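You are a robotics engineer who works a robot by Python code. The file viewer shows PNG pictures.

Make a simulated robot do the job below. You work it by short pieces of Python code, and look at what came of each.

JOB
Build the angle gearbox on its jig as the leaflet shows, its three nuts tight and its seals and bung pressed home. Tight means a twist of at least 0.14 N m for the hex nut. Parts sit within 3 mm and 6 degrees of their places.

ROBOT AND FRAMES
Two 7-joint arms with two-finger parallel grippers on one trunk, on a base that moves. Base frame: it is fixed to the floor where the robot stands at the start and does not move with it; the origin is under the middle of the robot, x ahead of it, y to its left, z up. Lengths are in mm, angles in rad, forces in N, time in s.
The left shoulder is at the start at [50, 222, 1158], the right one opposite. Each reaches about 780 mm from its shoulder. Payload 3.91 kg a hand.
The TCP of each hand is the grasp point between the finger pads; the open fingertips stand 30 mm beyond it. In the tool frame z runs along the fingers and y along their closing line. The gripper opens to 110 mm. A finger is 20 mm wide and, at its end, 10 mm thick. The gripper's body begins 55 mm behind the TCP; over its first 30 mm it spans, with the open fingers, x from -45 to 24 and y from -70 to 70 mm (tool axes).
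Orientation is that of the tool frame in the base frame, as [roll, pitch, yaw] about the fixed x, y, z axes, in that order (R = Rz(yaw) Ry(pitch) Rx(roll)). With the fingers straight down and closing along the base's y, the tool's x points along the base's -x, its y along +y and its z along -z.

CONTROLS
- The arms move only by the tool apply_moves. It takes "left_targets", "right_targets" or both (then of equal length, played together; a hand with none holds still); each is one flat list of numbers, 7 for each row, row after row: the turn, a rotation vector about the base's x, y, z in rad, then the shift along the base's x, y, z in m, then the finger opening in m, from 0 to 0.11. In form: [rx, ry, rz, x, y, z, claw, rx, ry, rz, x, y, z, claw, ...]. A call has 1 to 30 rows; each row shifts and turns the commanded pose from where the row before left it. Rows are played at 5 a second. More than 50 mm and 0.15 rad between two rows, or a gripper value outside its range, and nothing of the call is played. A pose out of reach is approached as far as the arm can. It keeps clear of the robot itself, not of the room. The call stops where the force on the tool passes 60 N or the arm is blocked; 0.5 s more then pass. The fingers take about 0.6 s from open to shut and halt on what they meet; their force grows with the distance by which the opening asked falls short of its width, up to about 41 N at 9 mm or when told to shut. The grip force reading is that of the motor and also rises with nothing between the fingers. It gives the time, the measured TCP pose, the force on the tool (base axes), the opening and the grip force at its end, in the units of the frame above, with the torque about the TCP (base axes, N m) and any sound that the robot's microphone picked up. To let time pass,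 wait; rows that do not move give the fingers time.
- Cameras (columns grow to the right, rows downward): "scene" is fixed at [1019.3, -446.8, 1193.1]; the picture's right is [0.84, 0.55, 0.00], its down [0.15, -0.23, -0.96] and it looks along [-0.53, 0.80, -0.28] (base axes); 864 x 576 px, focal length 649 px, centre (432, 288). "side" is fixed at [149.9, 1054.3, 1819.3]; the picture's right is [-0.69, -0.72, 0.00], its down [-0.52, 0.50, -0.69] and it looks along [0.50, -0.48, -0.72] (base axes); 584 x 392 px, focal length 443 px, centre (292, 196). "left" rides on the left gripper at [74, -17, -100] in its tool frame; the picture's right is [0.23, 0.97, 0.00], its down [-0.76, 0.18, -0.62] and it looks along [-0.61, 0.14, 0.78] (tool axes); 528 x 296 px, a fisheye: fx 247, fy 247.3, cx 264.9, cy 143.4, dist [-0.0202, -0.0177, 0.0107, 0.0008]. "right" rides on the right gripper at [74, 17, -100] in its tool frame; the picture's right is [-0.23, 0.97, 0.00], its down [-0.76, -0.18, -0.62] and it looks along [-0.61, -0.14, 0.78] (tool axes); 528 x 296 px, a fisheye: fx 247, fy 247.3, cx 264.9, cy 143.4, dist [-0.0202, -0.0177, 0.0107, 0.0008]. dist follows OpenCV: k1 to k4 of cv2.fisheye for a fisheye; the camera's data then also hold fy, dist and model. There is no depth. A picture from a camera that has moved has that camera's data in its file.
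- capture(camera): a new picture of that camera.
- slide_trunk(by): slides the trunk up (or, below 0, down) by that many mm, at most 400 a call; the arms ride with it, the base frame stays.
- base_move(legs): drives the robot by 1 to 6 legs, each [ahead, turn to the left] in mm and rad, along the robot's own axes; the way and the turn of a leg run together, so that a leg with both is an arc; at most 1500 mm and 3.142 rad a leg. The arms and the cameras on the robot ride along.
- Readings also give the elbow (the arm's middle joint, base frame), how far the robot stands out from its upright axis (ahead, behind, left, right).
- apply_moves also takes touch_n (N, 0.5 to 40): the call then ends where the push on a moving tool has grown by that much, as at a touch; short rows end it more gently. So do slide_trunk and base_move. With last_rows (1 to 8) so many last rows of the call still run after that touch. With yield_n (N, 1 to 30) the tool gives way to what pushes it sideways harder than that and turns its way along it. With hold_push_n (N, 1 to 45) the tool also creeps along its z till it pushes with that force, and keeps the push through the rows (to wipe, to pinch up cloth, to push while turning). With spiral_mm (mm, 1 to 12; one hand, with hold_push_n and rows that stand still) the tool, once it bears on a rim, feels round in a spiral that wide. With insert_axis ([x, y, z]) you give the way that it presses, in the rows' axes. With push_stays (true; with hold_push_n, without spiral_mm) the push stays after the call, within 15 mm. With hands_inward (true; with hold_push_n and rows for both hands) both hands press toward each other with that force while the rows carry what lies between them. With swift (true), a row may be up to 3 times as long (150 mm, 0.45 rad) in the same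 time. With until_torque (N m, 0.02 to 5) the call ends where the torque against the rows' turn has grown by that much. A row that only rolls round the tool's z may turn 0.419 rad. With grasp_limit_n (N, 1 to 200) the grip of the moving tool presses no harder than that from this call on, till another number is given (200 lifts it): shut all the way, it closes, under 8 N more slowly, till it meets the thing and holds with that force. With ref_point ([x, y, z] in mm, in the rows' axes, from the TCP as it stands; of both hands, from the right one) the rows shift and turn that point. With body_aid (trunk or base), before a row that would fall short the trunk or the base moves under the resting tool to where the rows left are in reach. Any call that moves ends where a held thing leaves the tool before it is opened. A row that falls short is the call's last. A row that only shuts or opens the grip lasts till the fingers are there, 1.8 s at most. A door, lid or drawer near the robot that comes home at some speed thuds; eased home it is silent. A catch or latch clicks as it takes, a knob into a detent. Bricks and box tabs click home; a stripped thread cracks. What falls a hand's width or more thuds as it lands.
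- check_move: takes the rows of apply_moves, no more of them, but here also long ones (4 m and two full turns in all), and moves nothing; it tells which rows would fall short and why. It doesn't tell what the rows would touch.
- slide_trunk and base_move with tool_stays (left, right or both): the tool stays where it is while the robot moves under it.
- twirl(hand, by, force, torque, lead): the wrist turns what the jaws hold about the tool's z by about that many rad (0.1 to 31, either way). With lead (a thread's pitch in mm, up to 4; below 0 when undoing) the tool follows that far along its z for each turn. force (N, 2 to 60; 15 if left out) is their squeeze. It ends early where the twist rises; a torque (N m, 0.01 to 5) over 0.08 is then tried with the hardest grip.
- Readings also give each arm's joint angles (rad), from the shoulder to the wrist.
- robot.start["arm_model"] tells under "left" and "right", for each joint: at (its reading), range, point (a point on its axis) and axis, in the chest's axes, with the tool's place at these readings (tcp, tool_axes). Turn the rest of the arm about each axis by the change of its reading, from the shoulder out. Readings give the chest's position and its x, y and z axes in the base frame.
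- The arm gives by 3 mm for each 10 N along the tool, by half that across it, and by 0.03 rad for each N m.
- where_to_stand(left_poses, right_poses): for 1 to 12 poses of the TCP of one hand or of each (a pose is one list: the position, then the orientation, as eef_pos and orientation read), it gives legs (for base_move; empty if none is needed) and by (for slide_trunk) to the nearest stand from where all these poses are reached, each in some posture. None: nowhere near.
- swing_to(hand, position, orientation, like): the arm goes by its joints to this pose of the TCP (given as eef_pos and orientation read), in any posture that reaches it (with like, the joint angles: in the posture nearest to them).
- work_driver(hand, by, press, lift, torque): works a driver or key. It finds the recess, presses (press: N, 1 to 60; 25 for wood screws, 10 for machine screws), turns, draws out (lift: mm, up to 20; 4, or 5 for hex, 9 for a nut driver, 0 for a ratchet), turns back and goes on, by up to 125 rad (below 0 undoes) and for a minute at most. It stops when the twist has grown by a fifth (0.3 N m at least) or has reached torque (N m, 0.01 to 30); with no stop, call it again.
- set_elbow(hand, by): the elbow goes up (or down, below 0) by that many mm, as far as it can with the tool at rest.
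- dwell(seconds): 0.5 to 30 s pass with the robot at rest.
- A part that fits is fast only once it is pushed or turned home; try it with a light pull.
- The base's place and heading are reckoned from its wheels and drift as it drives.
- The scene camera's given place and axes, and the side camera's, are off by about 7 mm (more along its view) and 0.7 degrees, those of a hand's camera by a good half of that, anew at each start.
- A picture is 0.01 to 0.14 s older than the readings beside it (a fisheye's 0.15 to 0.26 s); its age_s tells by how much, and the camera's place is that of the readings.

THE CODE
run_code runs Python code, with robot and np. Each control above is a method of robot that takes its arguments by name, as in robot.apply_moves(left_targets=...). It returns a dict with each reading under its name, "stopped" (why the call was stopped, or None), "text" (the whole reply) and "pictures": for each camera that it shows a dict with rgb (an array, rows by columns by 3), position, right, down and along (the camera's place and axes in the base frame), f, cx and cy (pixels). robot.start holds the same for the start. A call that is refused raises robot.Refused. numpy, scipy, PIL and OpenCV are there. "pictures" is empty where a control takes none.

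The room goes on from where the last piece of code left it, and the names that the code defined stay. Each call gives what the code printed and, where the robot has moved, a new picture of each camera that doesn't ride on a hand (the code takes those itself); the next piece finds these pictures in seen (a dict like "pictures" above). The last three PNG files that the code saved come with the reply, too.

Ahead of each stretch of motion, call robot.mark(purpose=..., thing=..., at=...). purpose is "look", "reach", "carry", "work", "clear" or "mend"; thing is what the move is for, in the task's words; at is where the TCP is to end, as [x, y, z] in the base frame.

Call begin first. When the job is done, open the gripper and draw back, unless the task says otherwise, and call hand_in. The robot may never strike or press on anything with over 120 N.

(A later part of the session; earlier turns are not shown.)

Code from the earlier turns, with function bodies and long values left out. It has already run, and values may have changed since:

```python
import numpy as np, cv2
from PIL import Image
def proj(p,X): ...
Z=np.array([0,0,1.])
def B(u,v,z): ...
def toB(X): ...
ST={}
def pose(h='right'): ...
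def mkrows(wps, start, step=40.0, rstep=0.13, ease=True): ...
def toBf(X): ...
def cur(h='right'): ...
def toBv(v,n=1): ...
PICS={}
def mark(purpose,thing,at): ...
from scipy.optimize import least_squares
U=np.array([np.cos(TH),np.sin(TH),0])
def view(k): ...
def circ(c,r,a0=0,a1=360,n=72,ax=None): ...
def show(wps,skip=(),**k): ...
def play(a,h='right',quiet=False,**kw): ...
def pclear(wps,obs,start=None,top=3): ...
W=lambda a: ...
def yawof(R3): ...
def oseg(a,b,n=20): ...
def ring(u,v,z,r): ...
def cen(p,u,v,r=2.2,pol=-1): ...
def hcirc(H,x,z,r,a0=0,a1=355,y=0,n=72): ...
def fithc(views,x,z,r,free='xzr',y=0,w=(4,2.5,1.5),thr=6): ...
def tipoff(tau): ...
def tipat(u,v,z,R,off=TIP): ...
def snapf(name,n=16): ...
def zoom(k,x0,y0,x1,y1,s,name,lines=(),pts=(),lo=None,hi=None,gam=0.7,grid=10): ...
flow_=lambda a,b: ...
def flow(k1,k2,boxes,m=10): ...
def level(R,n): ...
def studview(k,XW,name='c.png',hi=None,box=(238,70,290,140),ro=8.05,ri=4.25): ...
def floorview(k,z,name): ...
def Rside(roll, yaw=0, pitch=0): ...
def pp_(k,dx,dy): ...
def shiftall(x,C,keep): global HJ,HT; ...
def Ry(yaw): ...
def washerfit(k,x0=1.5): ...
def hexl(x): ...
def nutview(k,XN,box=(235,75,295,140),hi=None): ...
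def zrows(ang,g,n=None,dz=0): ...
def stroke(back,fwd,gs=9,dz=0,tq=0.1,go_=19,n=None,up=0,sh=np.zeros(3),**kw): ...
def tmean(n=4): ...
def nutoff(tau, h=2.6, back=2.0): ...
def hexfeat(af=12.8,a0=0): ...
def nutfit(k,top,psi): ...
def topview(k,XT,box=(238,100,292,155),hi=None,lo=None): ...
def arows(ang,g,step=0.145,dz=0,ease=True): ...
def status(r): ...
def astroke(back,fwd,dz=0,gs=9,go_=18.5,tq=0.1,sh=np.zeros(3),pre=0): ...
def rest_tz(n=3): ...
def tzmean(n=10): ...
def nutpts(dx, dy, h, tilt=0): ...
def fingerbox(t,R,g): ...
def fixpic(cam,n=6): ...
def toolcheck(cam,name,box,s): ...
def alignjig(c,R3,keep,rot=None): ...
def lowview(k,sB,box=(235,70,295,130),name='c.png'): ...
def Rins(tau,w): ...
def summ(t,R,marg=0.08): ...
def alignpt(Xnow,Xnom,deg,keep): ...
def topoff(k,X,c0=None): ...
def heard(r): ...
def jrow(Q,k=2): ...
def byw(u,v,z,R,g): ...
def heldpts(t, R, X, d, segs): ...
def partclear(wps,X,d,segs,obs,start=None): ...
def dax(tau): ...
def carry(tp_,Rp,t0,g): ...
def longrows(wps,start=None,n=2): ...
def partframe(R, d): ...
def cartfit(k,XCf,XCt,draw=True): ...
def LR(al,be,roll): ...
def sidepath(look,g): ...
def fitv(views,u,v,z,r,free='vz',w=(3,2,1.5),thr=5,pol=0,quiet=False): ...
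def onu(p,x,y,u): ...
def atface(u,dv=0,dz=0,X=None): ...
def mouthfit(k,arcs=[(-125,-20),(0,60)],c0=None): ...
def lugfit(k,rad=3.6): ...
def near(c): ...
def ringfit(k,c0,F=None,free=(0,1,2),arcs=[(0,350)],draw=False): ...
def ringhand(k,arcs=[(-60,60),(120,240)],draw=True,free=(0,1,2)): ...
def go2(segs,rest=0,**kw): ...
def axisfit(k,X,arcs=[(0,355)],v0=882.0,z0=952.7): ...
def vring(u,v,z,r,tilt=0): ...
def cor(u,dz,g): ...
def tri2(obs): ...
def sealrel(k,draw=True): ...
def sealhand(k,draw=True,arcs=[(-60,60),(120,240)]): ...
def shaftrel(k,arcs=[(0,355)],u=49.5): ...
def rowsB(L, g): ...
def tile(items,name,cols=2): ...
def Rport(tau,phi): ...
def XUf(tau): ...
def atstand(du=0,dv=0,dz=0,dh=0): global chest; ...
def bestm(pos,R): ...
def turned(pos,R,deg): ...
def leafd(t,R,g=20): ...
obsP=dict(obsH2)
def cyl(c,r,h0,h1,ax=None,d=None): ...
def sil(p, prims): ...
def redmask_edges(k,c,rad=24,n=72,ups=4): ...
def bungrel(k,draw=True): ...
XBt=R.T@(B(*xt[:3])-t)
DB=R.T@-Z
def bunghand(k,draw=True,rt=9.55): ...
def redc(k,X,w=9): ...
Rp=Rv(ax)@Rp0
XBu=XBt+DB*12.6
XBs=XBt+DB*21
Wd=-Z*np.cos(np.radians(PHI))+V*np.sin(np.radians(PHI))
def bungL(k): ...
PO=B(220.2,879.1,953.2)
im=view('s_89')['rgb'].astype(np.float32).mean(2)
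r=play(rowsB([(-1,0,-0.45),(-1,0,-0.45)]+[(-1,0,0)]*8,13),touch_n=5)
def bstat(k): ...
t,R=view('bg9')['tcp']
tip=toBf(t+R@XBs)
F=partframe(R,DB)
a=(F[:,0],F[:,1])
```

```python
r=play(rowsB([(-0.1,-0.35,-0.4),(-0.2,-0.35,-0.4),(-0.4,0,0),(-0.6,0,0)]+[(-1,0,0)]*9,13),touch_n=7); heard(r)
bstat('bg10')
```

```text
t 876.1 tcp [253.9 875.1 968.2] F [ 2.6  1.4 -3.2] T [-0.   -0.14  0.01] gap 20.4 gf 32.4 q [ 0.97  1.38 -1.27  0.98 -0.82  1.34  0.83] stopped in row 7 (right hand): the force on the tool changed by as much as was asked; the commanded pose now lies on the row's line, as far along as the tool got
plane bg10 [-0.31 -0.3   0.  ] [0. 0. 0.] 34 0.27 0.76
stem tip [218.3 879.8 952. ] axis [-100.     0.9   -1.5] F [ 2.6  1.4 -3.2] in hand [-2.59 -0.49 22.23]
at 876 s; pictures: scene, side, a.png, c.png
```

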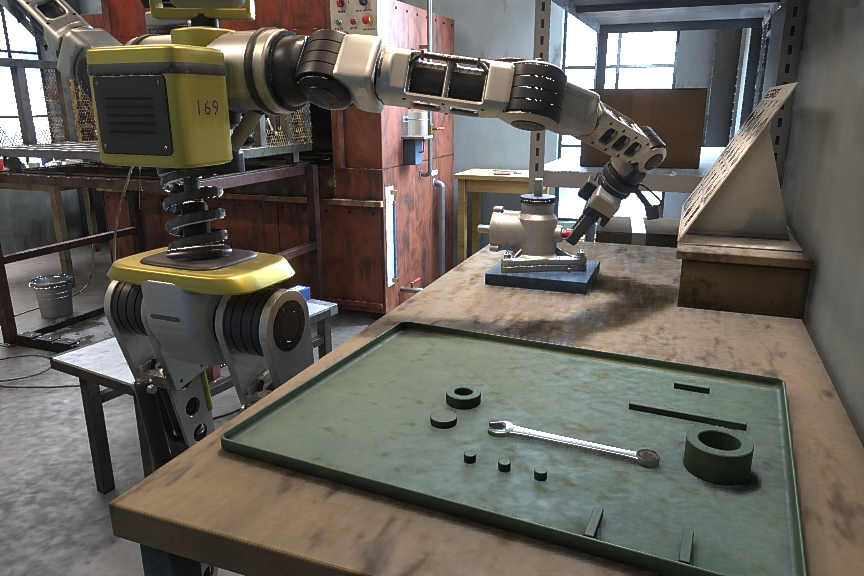

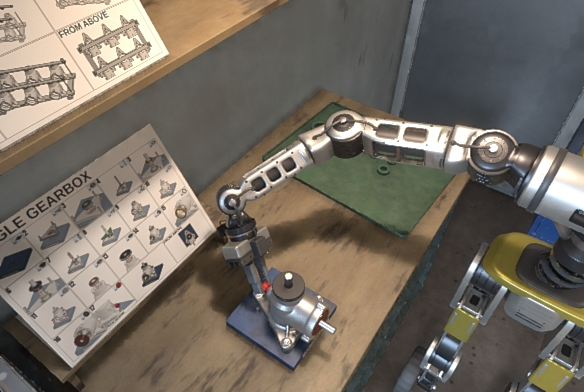

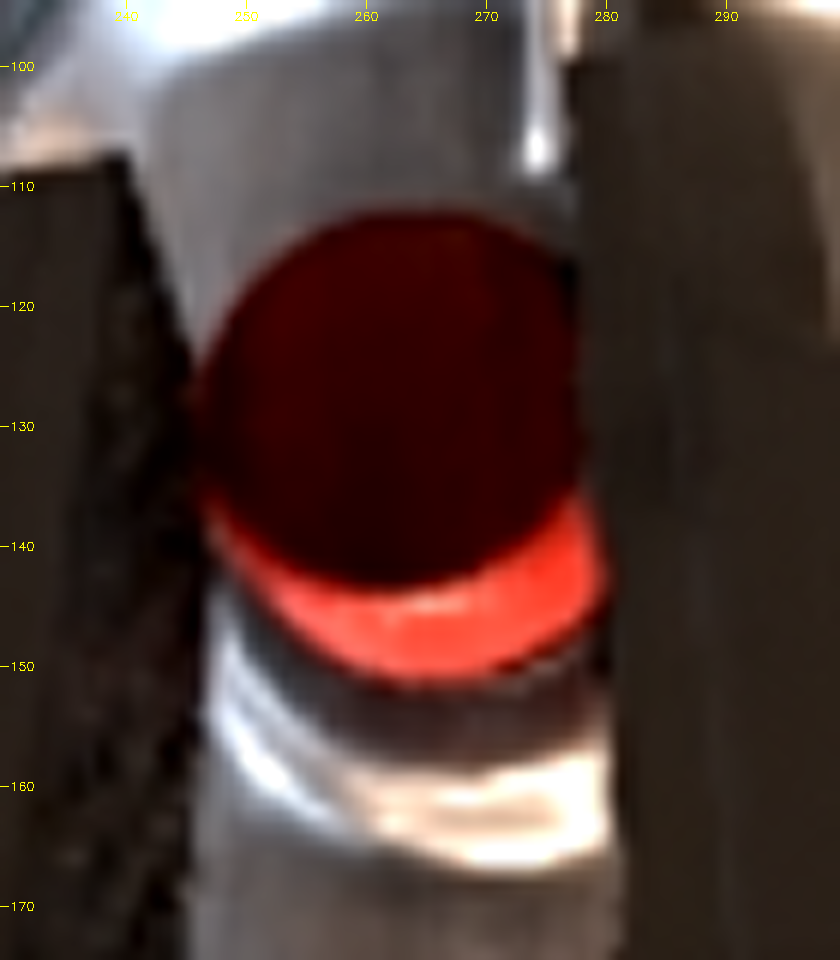

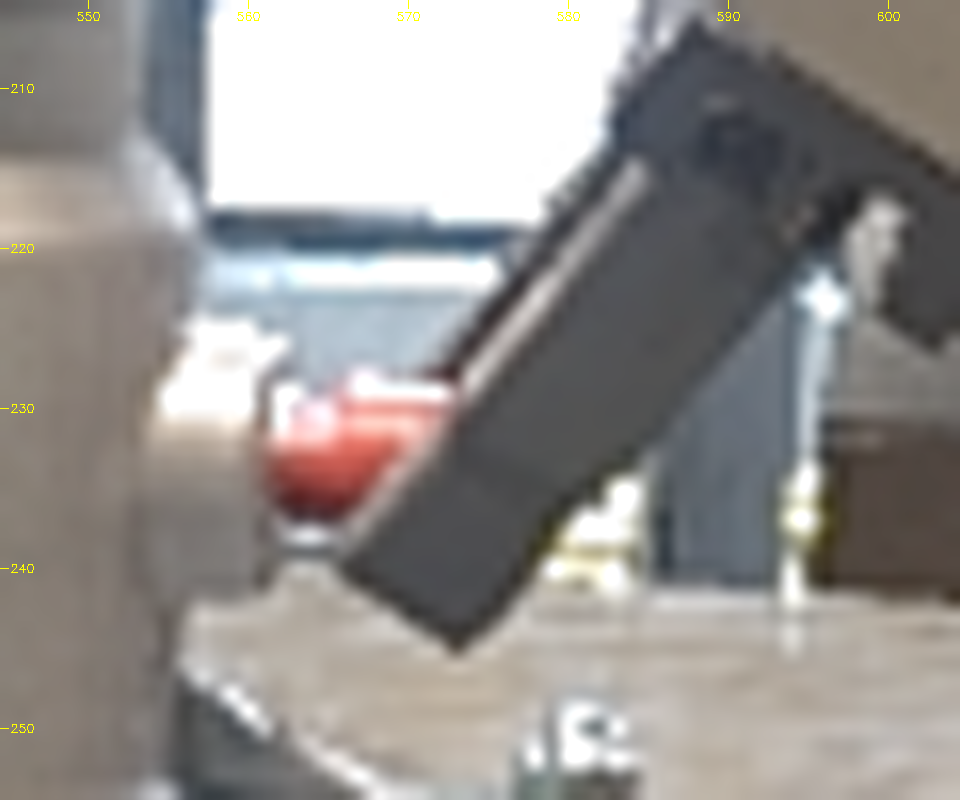

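```python
r=play(rowsB([(0,0.15,-0.7),(0,0.15,-0.7),(0,0,0),(0,0,0),(0,0,0)],13)); heard(r)
bstat('bg11')
t,R=view('bg11')['tcp']; tip=toBf(t+R@XBs)
for k in('bg9','bg10','bg11'):
    t,R=view(k)['tcp']; tip=toBf(t+R@XBs); a9=fitv([(k,15,120)],tip[0],tip[1]-0.5,tip[2]-0.5,15.45,'vz',w=(3,2,1.5),thr=8,pol=1,quiet=True); print(k,'hole-tip',(a9[1:3]+[0.69,0.22]-tip[1:3]).round(2))
```

```text
t 877.2 tcp [253.9 875.  968. ] F [ 2.9  3.5 -2.6] T [ 0.02 -0.14 -0.12] gap 20.4 gf 32.2 q [ 0.96  1.38 -1.27  0.98 -0.81  1.34  0.81] 
plane bg11 [-0.32 -0.34  0.  ] [0. 0. 0.] 33 0.24 0.82
stem tip [217.5 878.8 953.1] axis [-100.     0.3   -0.8] F [ 2.9  3.5 -2.6] in hand [-2.58 -0.54 22.24]
bg9 hole-tip [-0.37 -0.3 ]
bg10 hole-tip [ 0.06 -0.72]
bg11 hole-tip [ 0.21 -0.8 ]
at 877 s; pictures: scene, side, a.png, c.png
```

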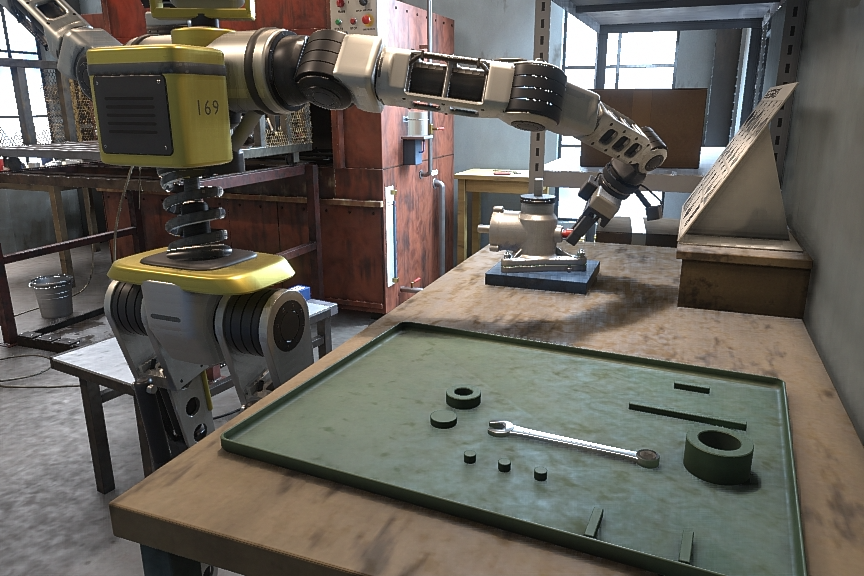

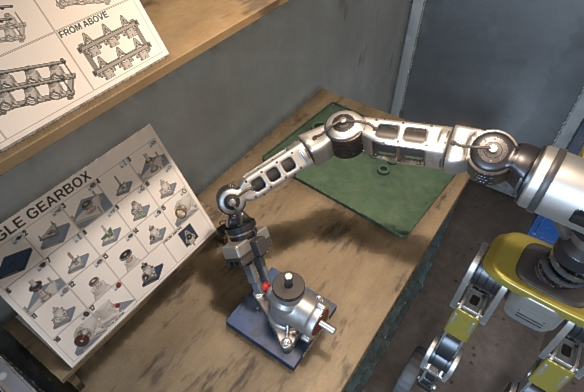

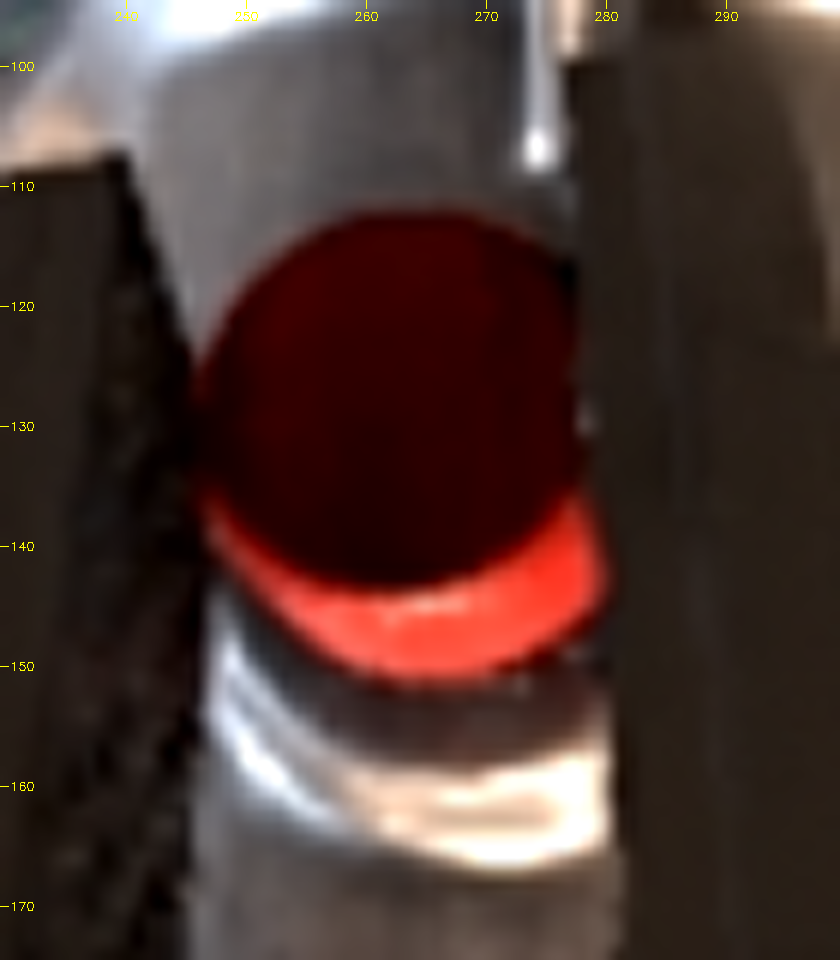

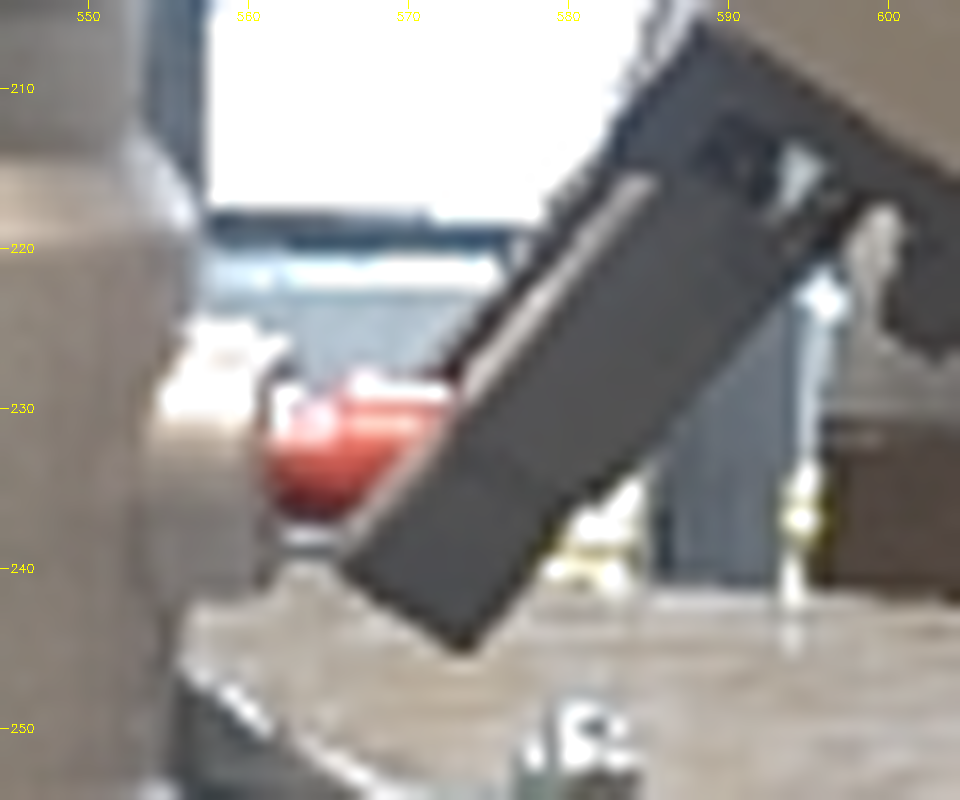

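```python
r=play(rowsB([(0,0.7,-0.6),(0,0.7,-0.6),(-0.3,0,0),(0,0,0),(0,0,0),(0,0,0)],13)); heard(r)
bstat('bg12')
def holetip(k):
    t,R=view(k)['tcp']; tip=toBf(t+R@XBs); a9=fitv([(k,15,120)],218.0,tip[1]-0.5,tip[2]-0.5,15.45,'vz',w=(3,2,1.5),thr=8,pol=1,quiet=True); print(k,'hole-tip',(a9[1:3]+[0.69,0.22]-tip[1:3]).round(2))
holetip('bg12')
```

```text
t 878.5 tcp [253.8 875.3 967.8] F [ 3.4 -1.4  0.8] T [-0.05 -0.06  0.09] gap 20.4 gf 32.2 q [ 0.96  1.36 -1.27  0.96 -0.81  1.36  0.81] 
plane bg12 [-0.46 -0.25  0.  ] [0. 0. 0.] 33 0.2 0.76
stem tip [217.6 880.1 954.2] axis [-100.    -0.2   -0.6] F [ 3.4 -1.4  0.8] in hand [-2.5  -0.45 22.36]
bg12 hole-tip [ 0.15 -0.73]
at 879 s; pictures: scene, side, a.png, c.png
```

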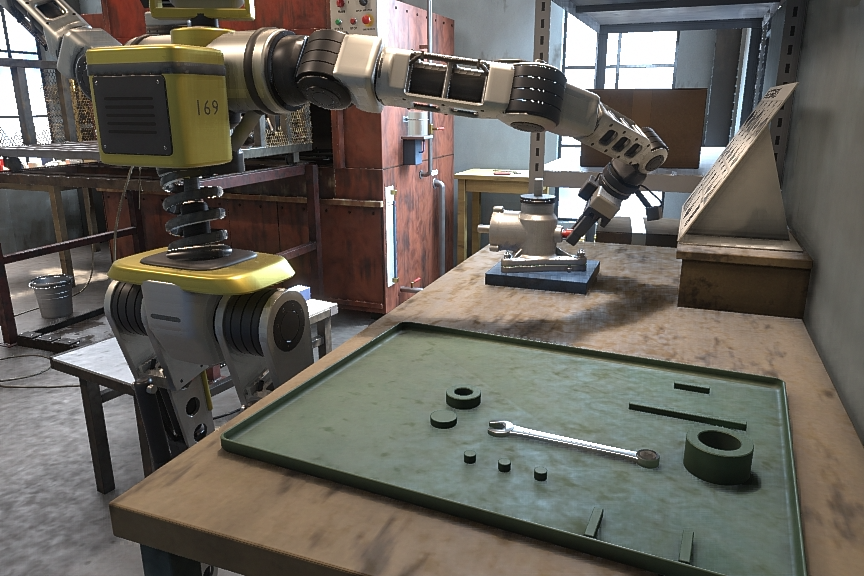

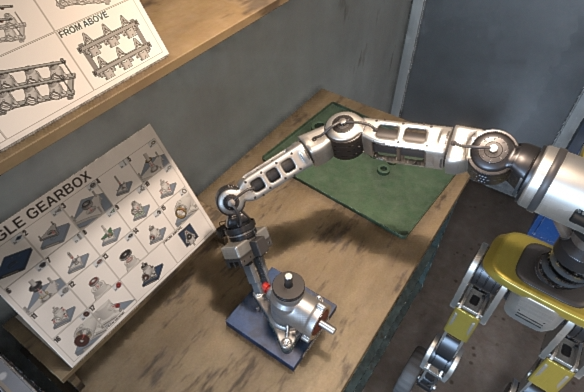

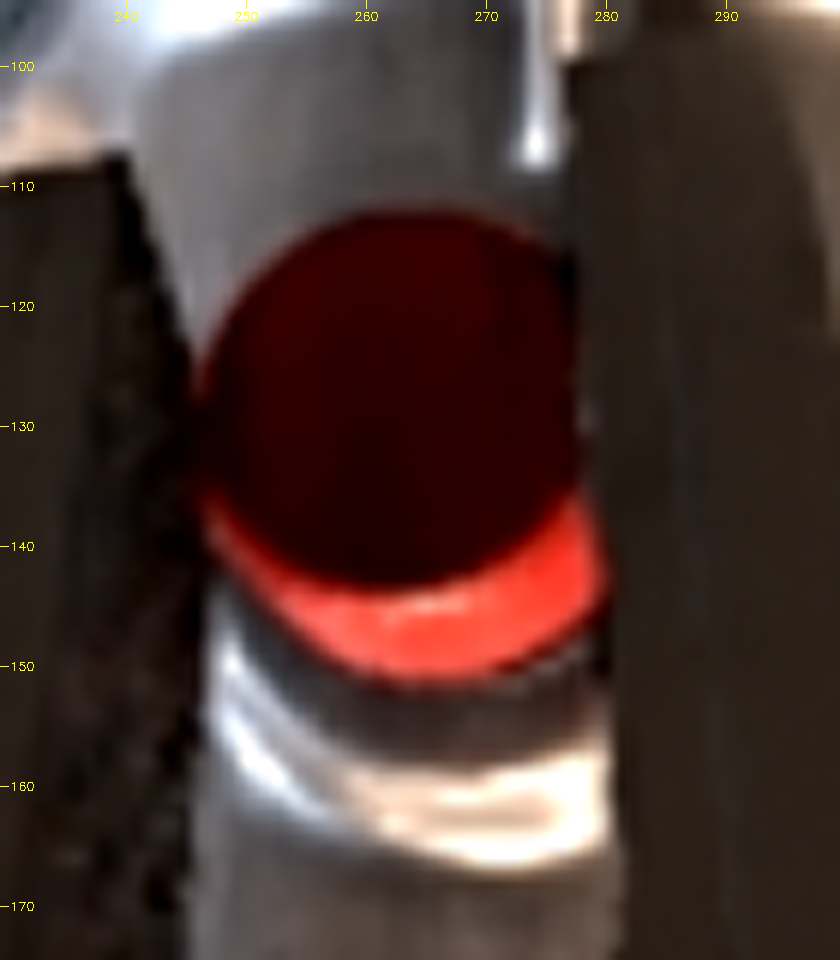

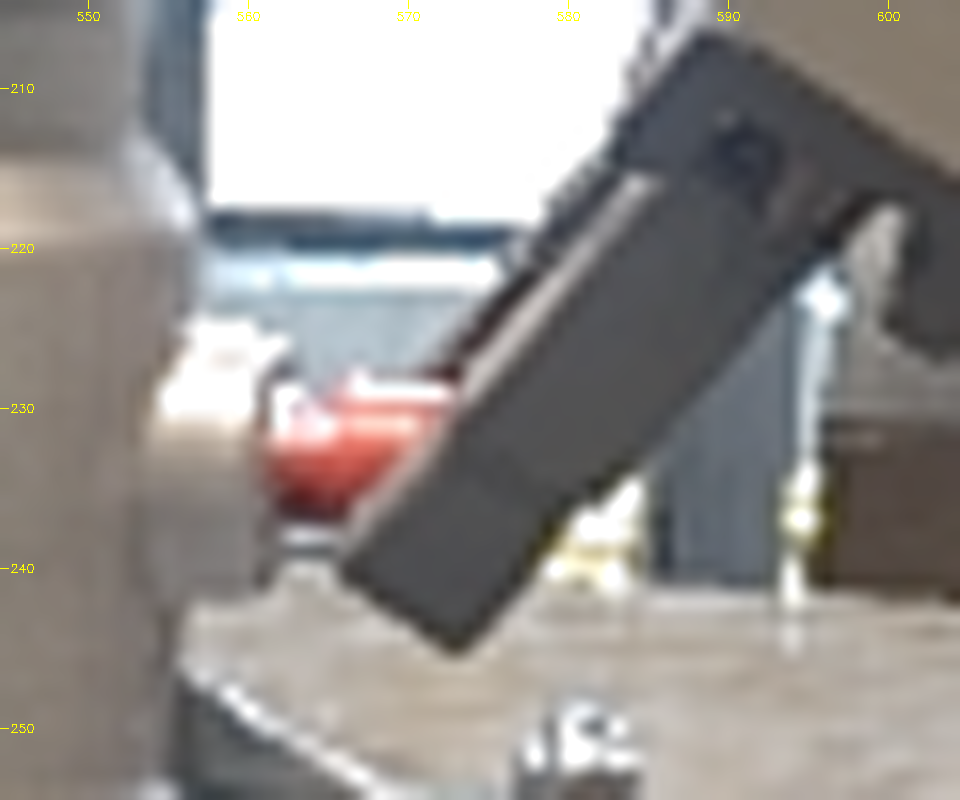

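```python
r=play(rowsB([(1.2,0,0),(0.6,-0.1,-0.5),(0,0,-0.4),(0,0,0),(0,0,0),(0,0,0)],13)); heard(r)
bstat('bg13'); holetip('bg13')
```

```text
t 879.8 tcp [254.5 875.1 967.9] F [ 1.4 -2.9  2.8] T [-0.06  0.04  0.13] gap 20.4 gf 32.3 q [ 0.96  1.36 -1.27  0.95 -0.81  1.36  0.8 ] 
plane bg13 [-0.36 -0.34  0.  ] [0. 0. 0.] 33 0.21 0.79
stem tip [217.6 879.7 952.4] axis [-100.    -0.3    0.1] F [ 1.4 -2.9  2.8] in hand [-2.56 -0.53 22.27]
bg13 hole-tip [ 0.1 -0.7]
at 880 s; pictures: scene, side, a.png, c.png
```

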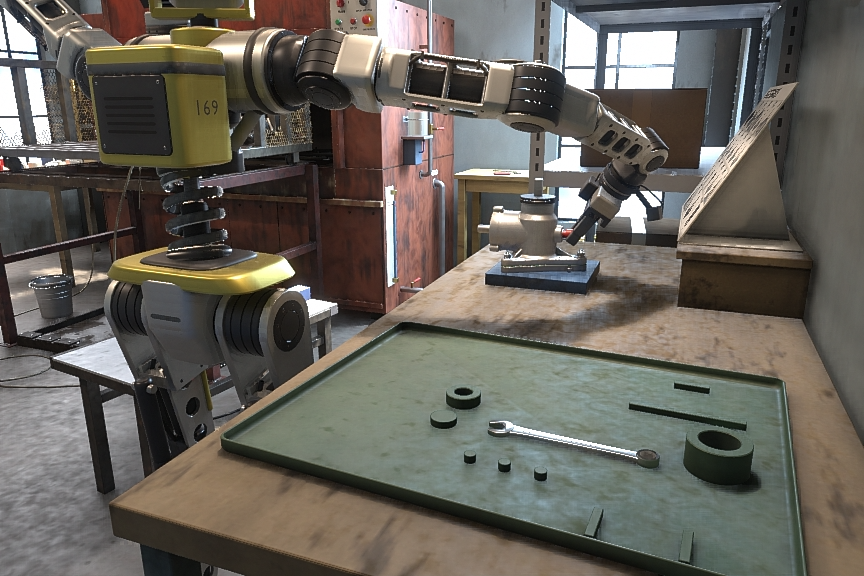

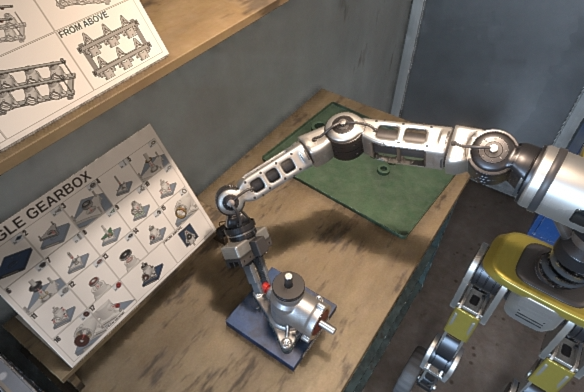

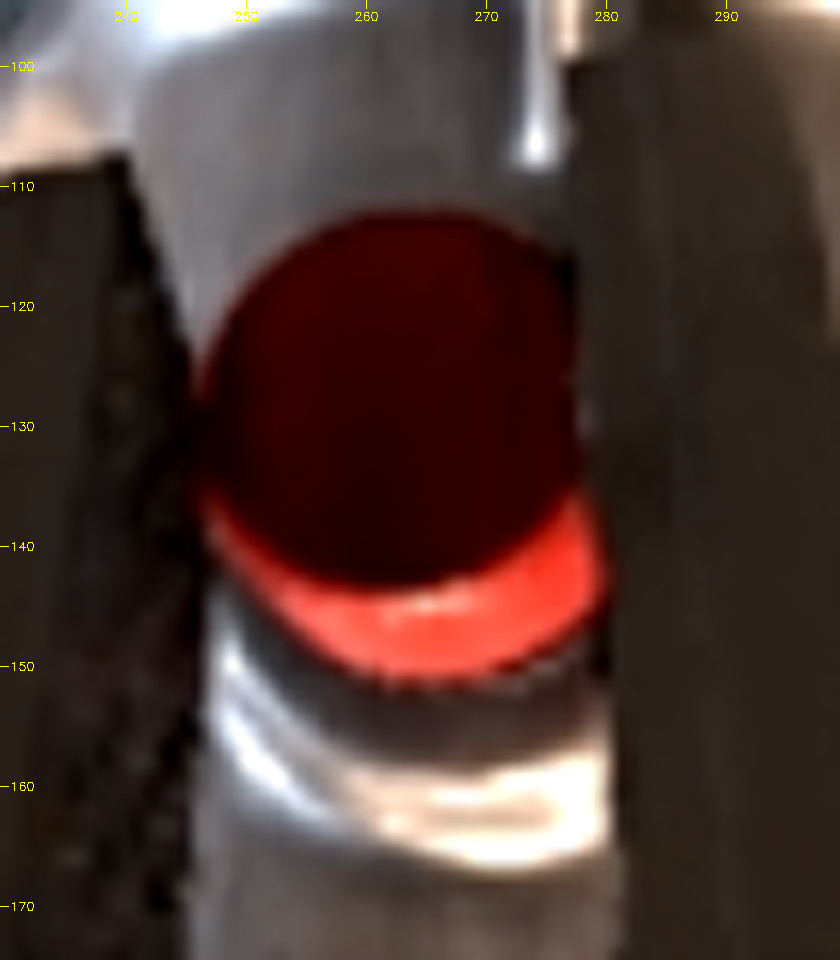

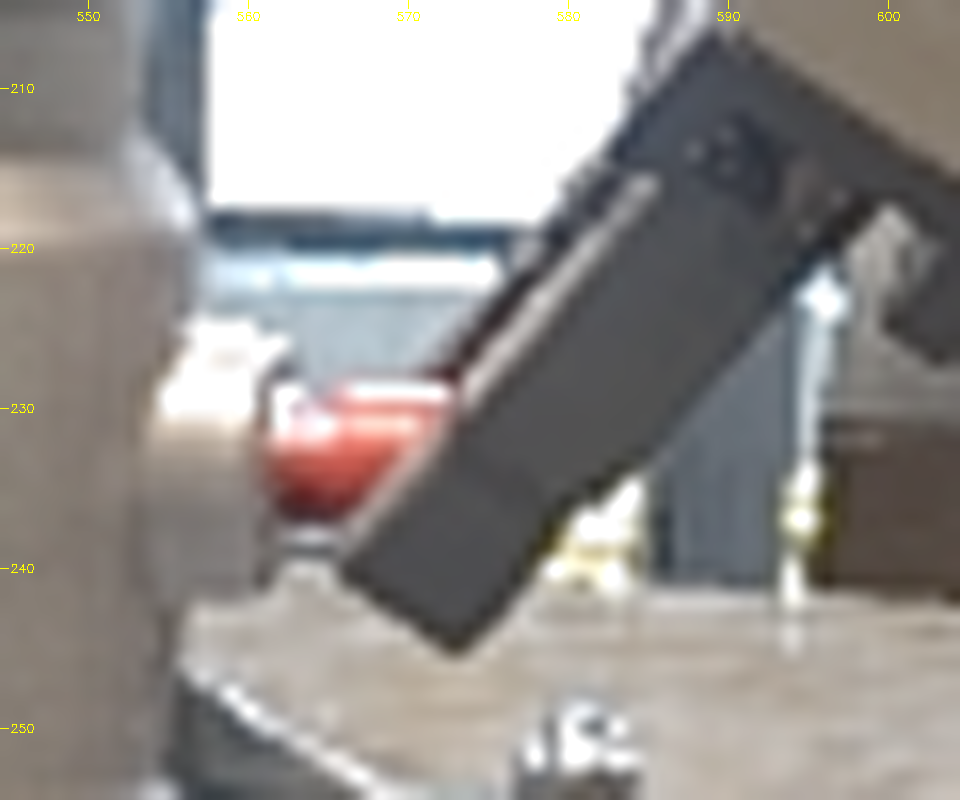

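```python
r=play(rowsB([(-0.8,-0.2,0),(-0.8,-0.2,0)]+[(-0.8,0,0)]*14,13),touch_n=12); heard(r)
bstat('bg14'); holetip('bg14')
```

```text
t 883.5 tcp [246.6 874.6 967.9] F [11.  -0.8  2. ] T [-0.05 -0.1  -0.06] gap 20.4 gf 32.0 q [ 0.96  1.39 -1.27  1.02 -0.81  1.32  0.84] heard: snap
plane bg14 [-0.34 -0.42  0.  ] [0. 0. 0.] 30 0.27 0.8
stem tip [209.8 880.  952.3] axis [-100.     1.2   -0.5] F [11.  -0.8  2. ] in hand [-2.57 -0.62 22.26]
bg14 hole-tip [-0.41 -0.07]
at 884 s; pictures: scene, side, a.png, c.png
```

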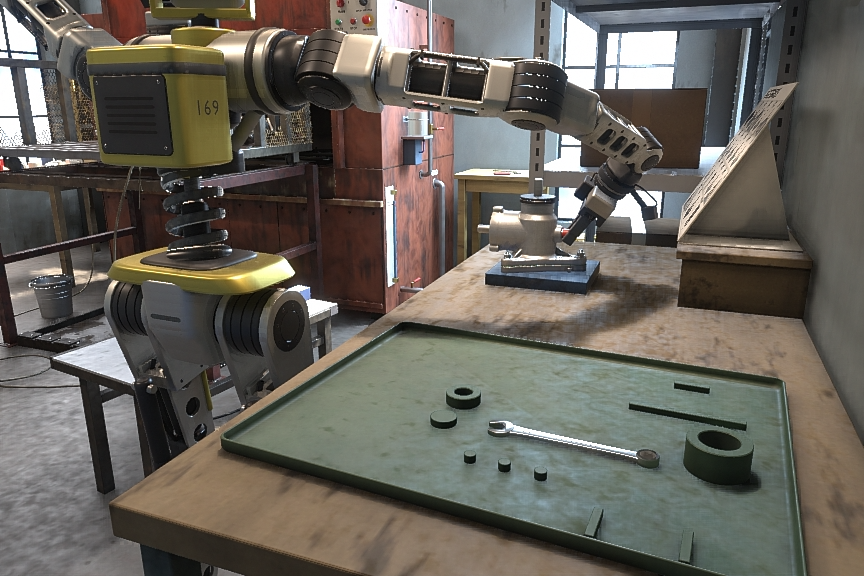

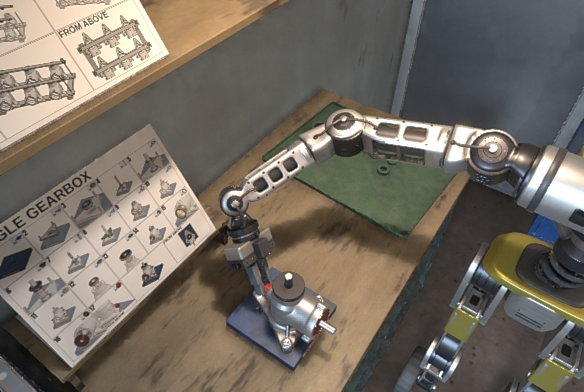

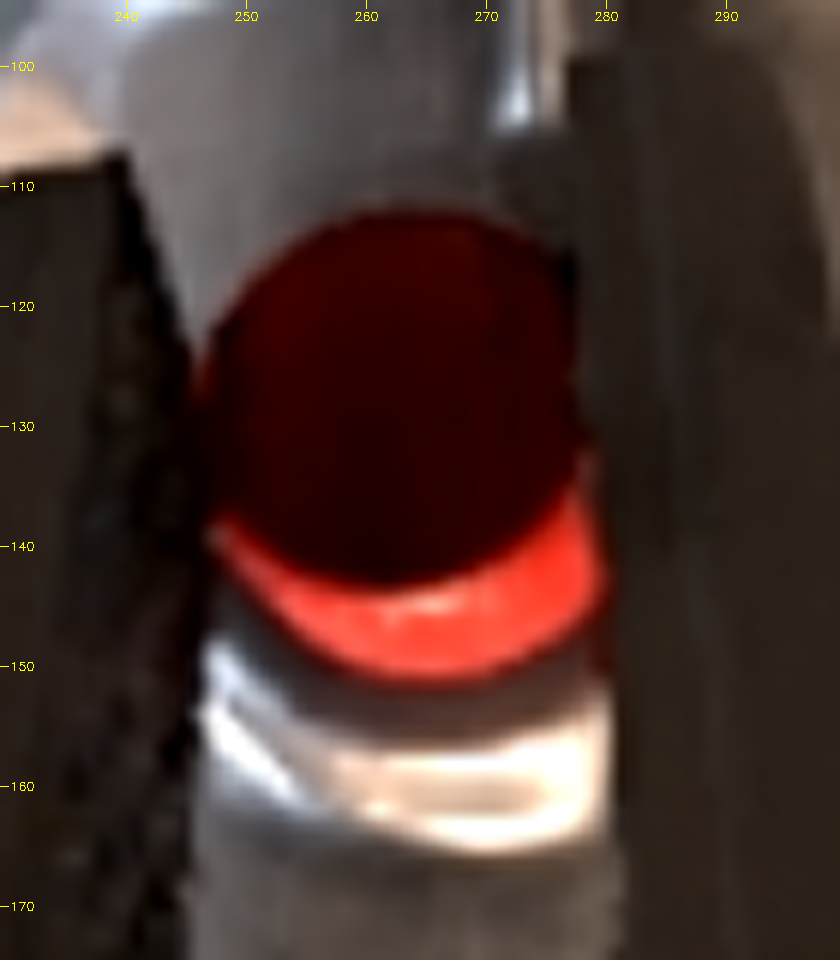

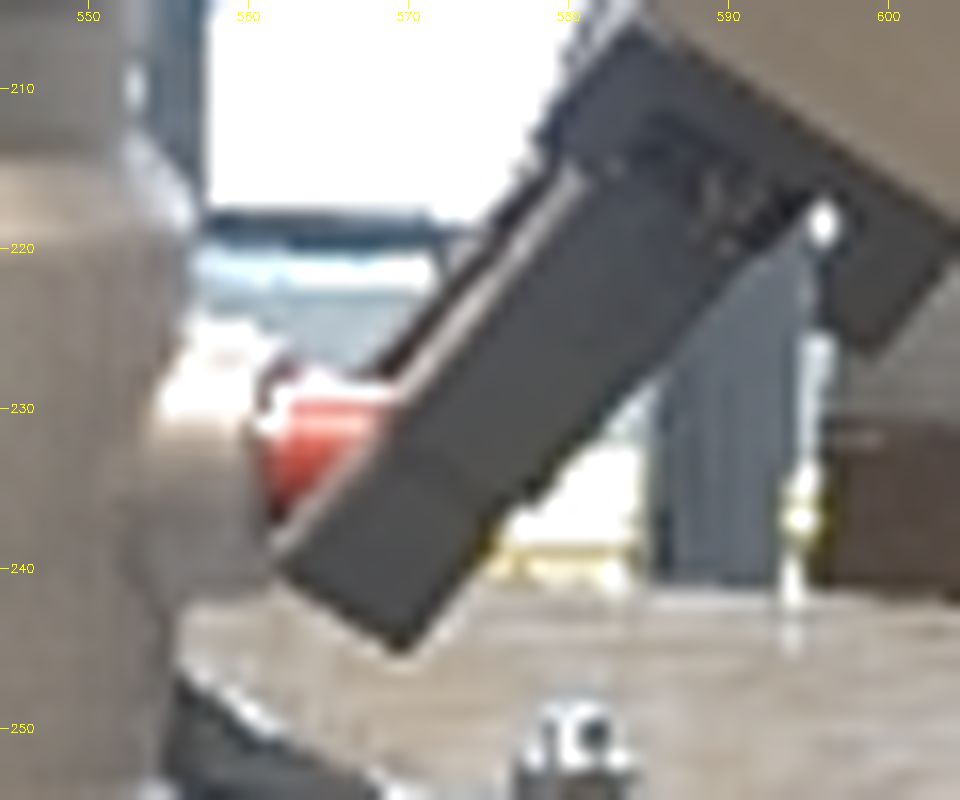

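```python
def shiftpx(ka,kb,box):
    x0,y0,x1,y1=box; a=view(ka)['rgb'].astype(np.float32).mean(2); b=view(kb)['rgb'].astype(np.float32).mean(2)
    yy,xx=np.mgrid[y0:y1,x0:x1].astype(np.float32); a=cv2.GaussianBlur(a,(0,0),0.8); b=cv2.GaussianBlur(b,(0,0),0.8)
    from scipy.ndimage import map_coordinates
    def res(x): return (map_coordinates(b,[yy+x[1],xx+x[0]],order=3)*x[2]+x[3]-a[y0:y1,x0:x1]).ravel()
    s=least_squares(res,[0,0,1,0],loss='soft_l1',f_scale=5); return s.x[:2].round(2)
BOX={'mouth':(486,204,506,252),'shaft end':(475,222,490,236),'cap':(518,192,556,204),'front nut':(500,248,516,266),'jig front':(482,268,500,288),'box':(600,212,680,246),'rear nut':(574,247,588,262)}
for n,b in BOX.items(): print(n,shiftpx('s_89','s_bg13',b),shiftpx('s_89','s_bg14',b))
```

```text
mouth [-0.01 -0.02] [-0.08 -0.01]
shaft end [ 0.   -0.05] [-0.03 -0.01]
cap [-0.02  0.03] [-0.1 -0. ]
front nut [-0.  0.] [0.   0.01]
jig front [0.   0.01] [ 0.   -0.02]
box [0.01 0.01] [ 0. -0.]
rear nut [ 0. -0.] [-0.65 -0.29]
at 884 s; pictures: none, as the robot has not moved
```

```python
r=play(rowsB([(2,0,0),(2,0,0),(1.5,0,0),(1.2,0,0),(1.0,0,0),(0,0,0),(0,0,0),(0,0,0)],13)); heard(r)
bstat('bg15')
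print({n:shiftpx('s_bg14','s_bg15',b).tolist() for n,b in {'bung':(560,227,568,238),'finger':(562,234,575,247),'mouth':BOX['mouth']}.items()})
```

```text
t 885.2 tcp [248.  875.7 967.7] F [-2.6 -0.4  3.5] T [ 0.01  0.11 -0.02] gap 19.8 gf 31.8 q [ 0.96  1.37 -1.26  0.98 -0.8   1.35  0.82] 
plane bg15 [-0.53 -0.17  0.  ] [0. 0. 0.] 34 0.2 0.71
stem tip [210.5 881.  952.5] axis [-100.     0.1    0.6] F [-2.6 -0.4  3.5] in hand [-2.47 -0.37 22.41]
{'bung': [-0.02, 0.03], 'finger': [-0.0, 0.0], 'mouth': [-0.08, -0.01]}
at 885 s; pictures: scene, side, a.png, c.png
```

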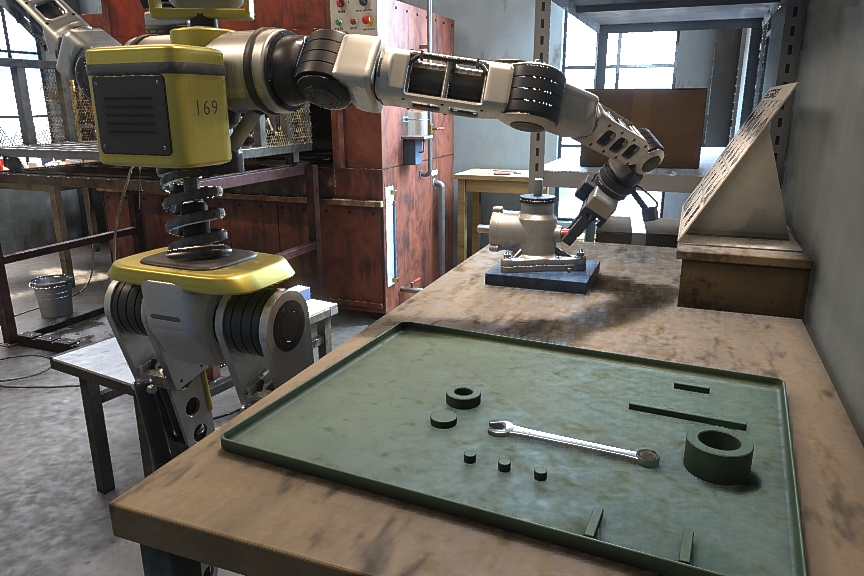

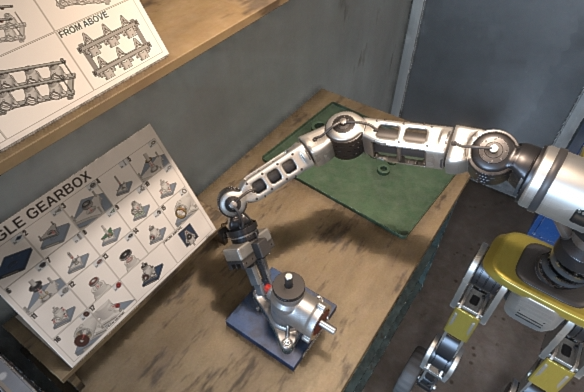

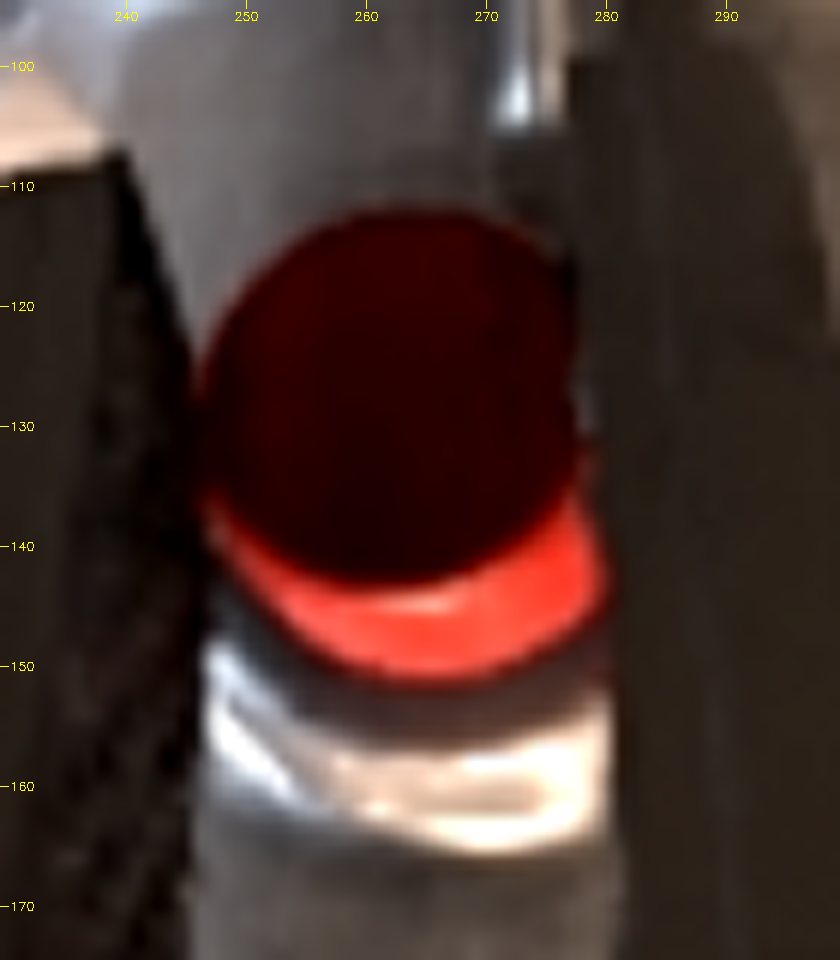

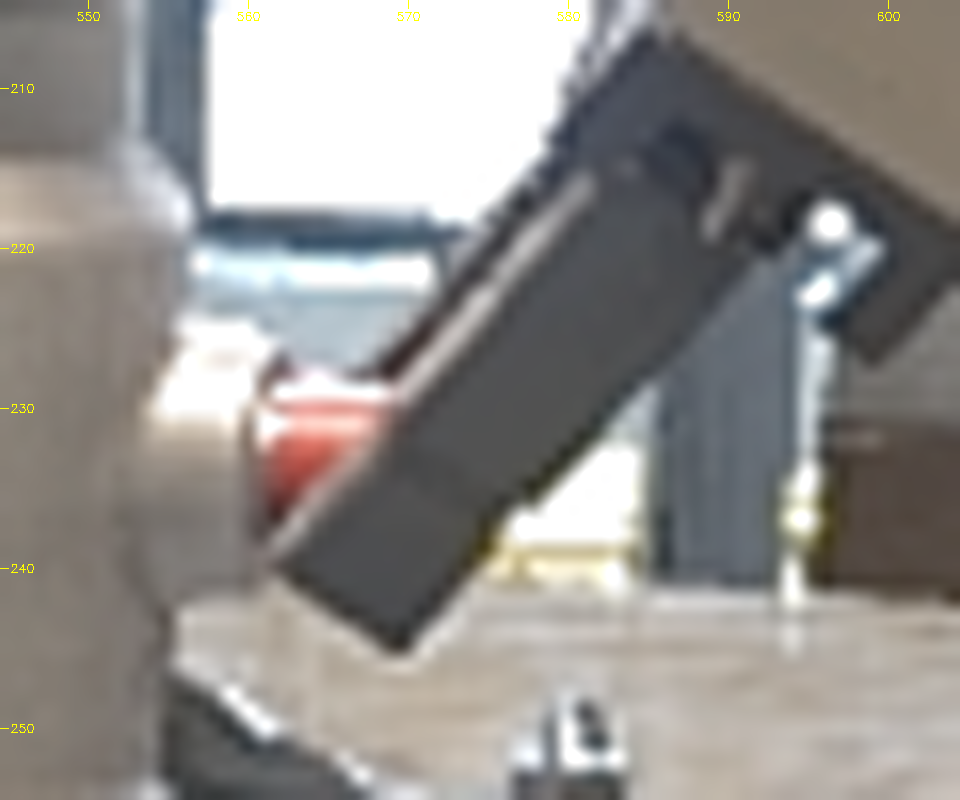

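```python
p,R,g=cur(); pm,Rm=pose()
end=B(275,760,1110)
w=[(p+U*7-Wd*8,R,38),(p+U*14-Wd*45,R,50),(end,R,110)]
st=(p,R,36); pclear(w,obsP,start=st); a,pp=mkrows(w,st,12,0.06); print(min((leafd(t,R_,g_),toB(t).tolist()) for t,R_,g_ in pp)); show(w,start=st,skip=('jig','jhous','jboss','jshaft','jgear','jtube'))
print(robot.check_move(right_targets=longrows(w))['text'][:200])
mark('clear','bung',end)
r=play(rowsB([(-0.7,0,0.5)],20)+rowsB([(0,0,0.3)],28)+rowsB([(0,0,0)]*2,36)); heard(r)
assert ST['right_finger_gap']>30
r=go2([(w[:2],14),(w[2:],35)],rest=2); heard(r)
p_=snapf('fin1',12); Image.fromarray(p_['rgb'].astype(np.uint8)).resize((1056,592)).save('a.png')
PICS['s_fin']=fixpic('S0',24); PICS['d_fin']=fixpic('D0',24)
zoom('s_fin',470,170,610,300,7,'b.png',lo=0,hi=230); zoom('d_fin',220,260,345,375,8,'c.png',lo=0,hi=250)
```

```text
[(12.6, 'f+', 'studA', [256.0, 876.0, 966.0]), (12.8, 'f+', 'nutA', [256.0, 876.0, 966.0]), (12.8, 'f-', 'port', [256.0, 876.0, 966.0])]
((16.3, 'cam'), [255.6, 875.7, 966.3])
rows 6 worst 0.1 arm clear (74, 'leaflet') qend [ 1.08  1.82 -1.2   1.3  -0.77  1.59  0.91] margin [1.88 0.75 1.31 0.89 2.02 0.42 2.08] maxwd 542 elbow z 1206
   hand clear (23, 'leaflet')
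every row is in reach
t 887.0 tcp [249.2 876.2 966.8] F [-0.4  0.5  0.6] T [-0.01  0.01 -0.01] gap 35.9 gf 0.0 q [ 0.96  1.37 -1.26  0.99 -0.81  1.34  0.83] 
t 889.3 tcp [ 274.   758.9 1116.6] F [-0.2 -0.5  0.4] T [-0.03  0.02 -0.04] gap 110.2 gf 0.0 q [ 1.03  1.84 -1.15  1.32 -0.75  1.58  0.92]
at 889 s; pictures: scene, side, a.png, b.png, c.png
```

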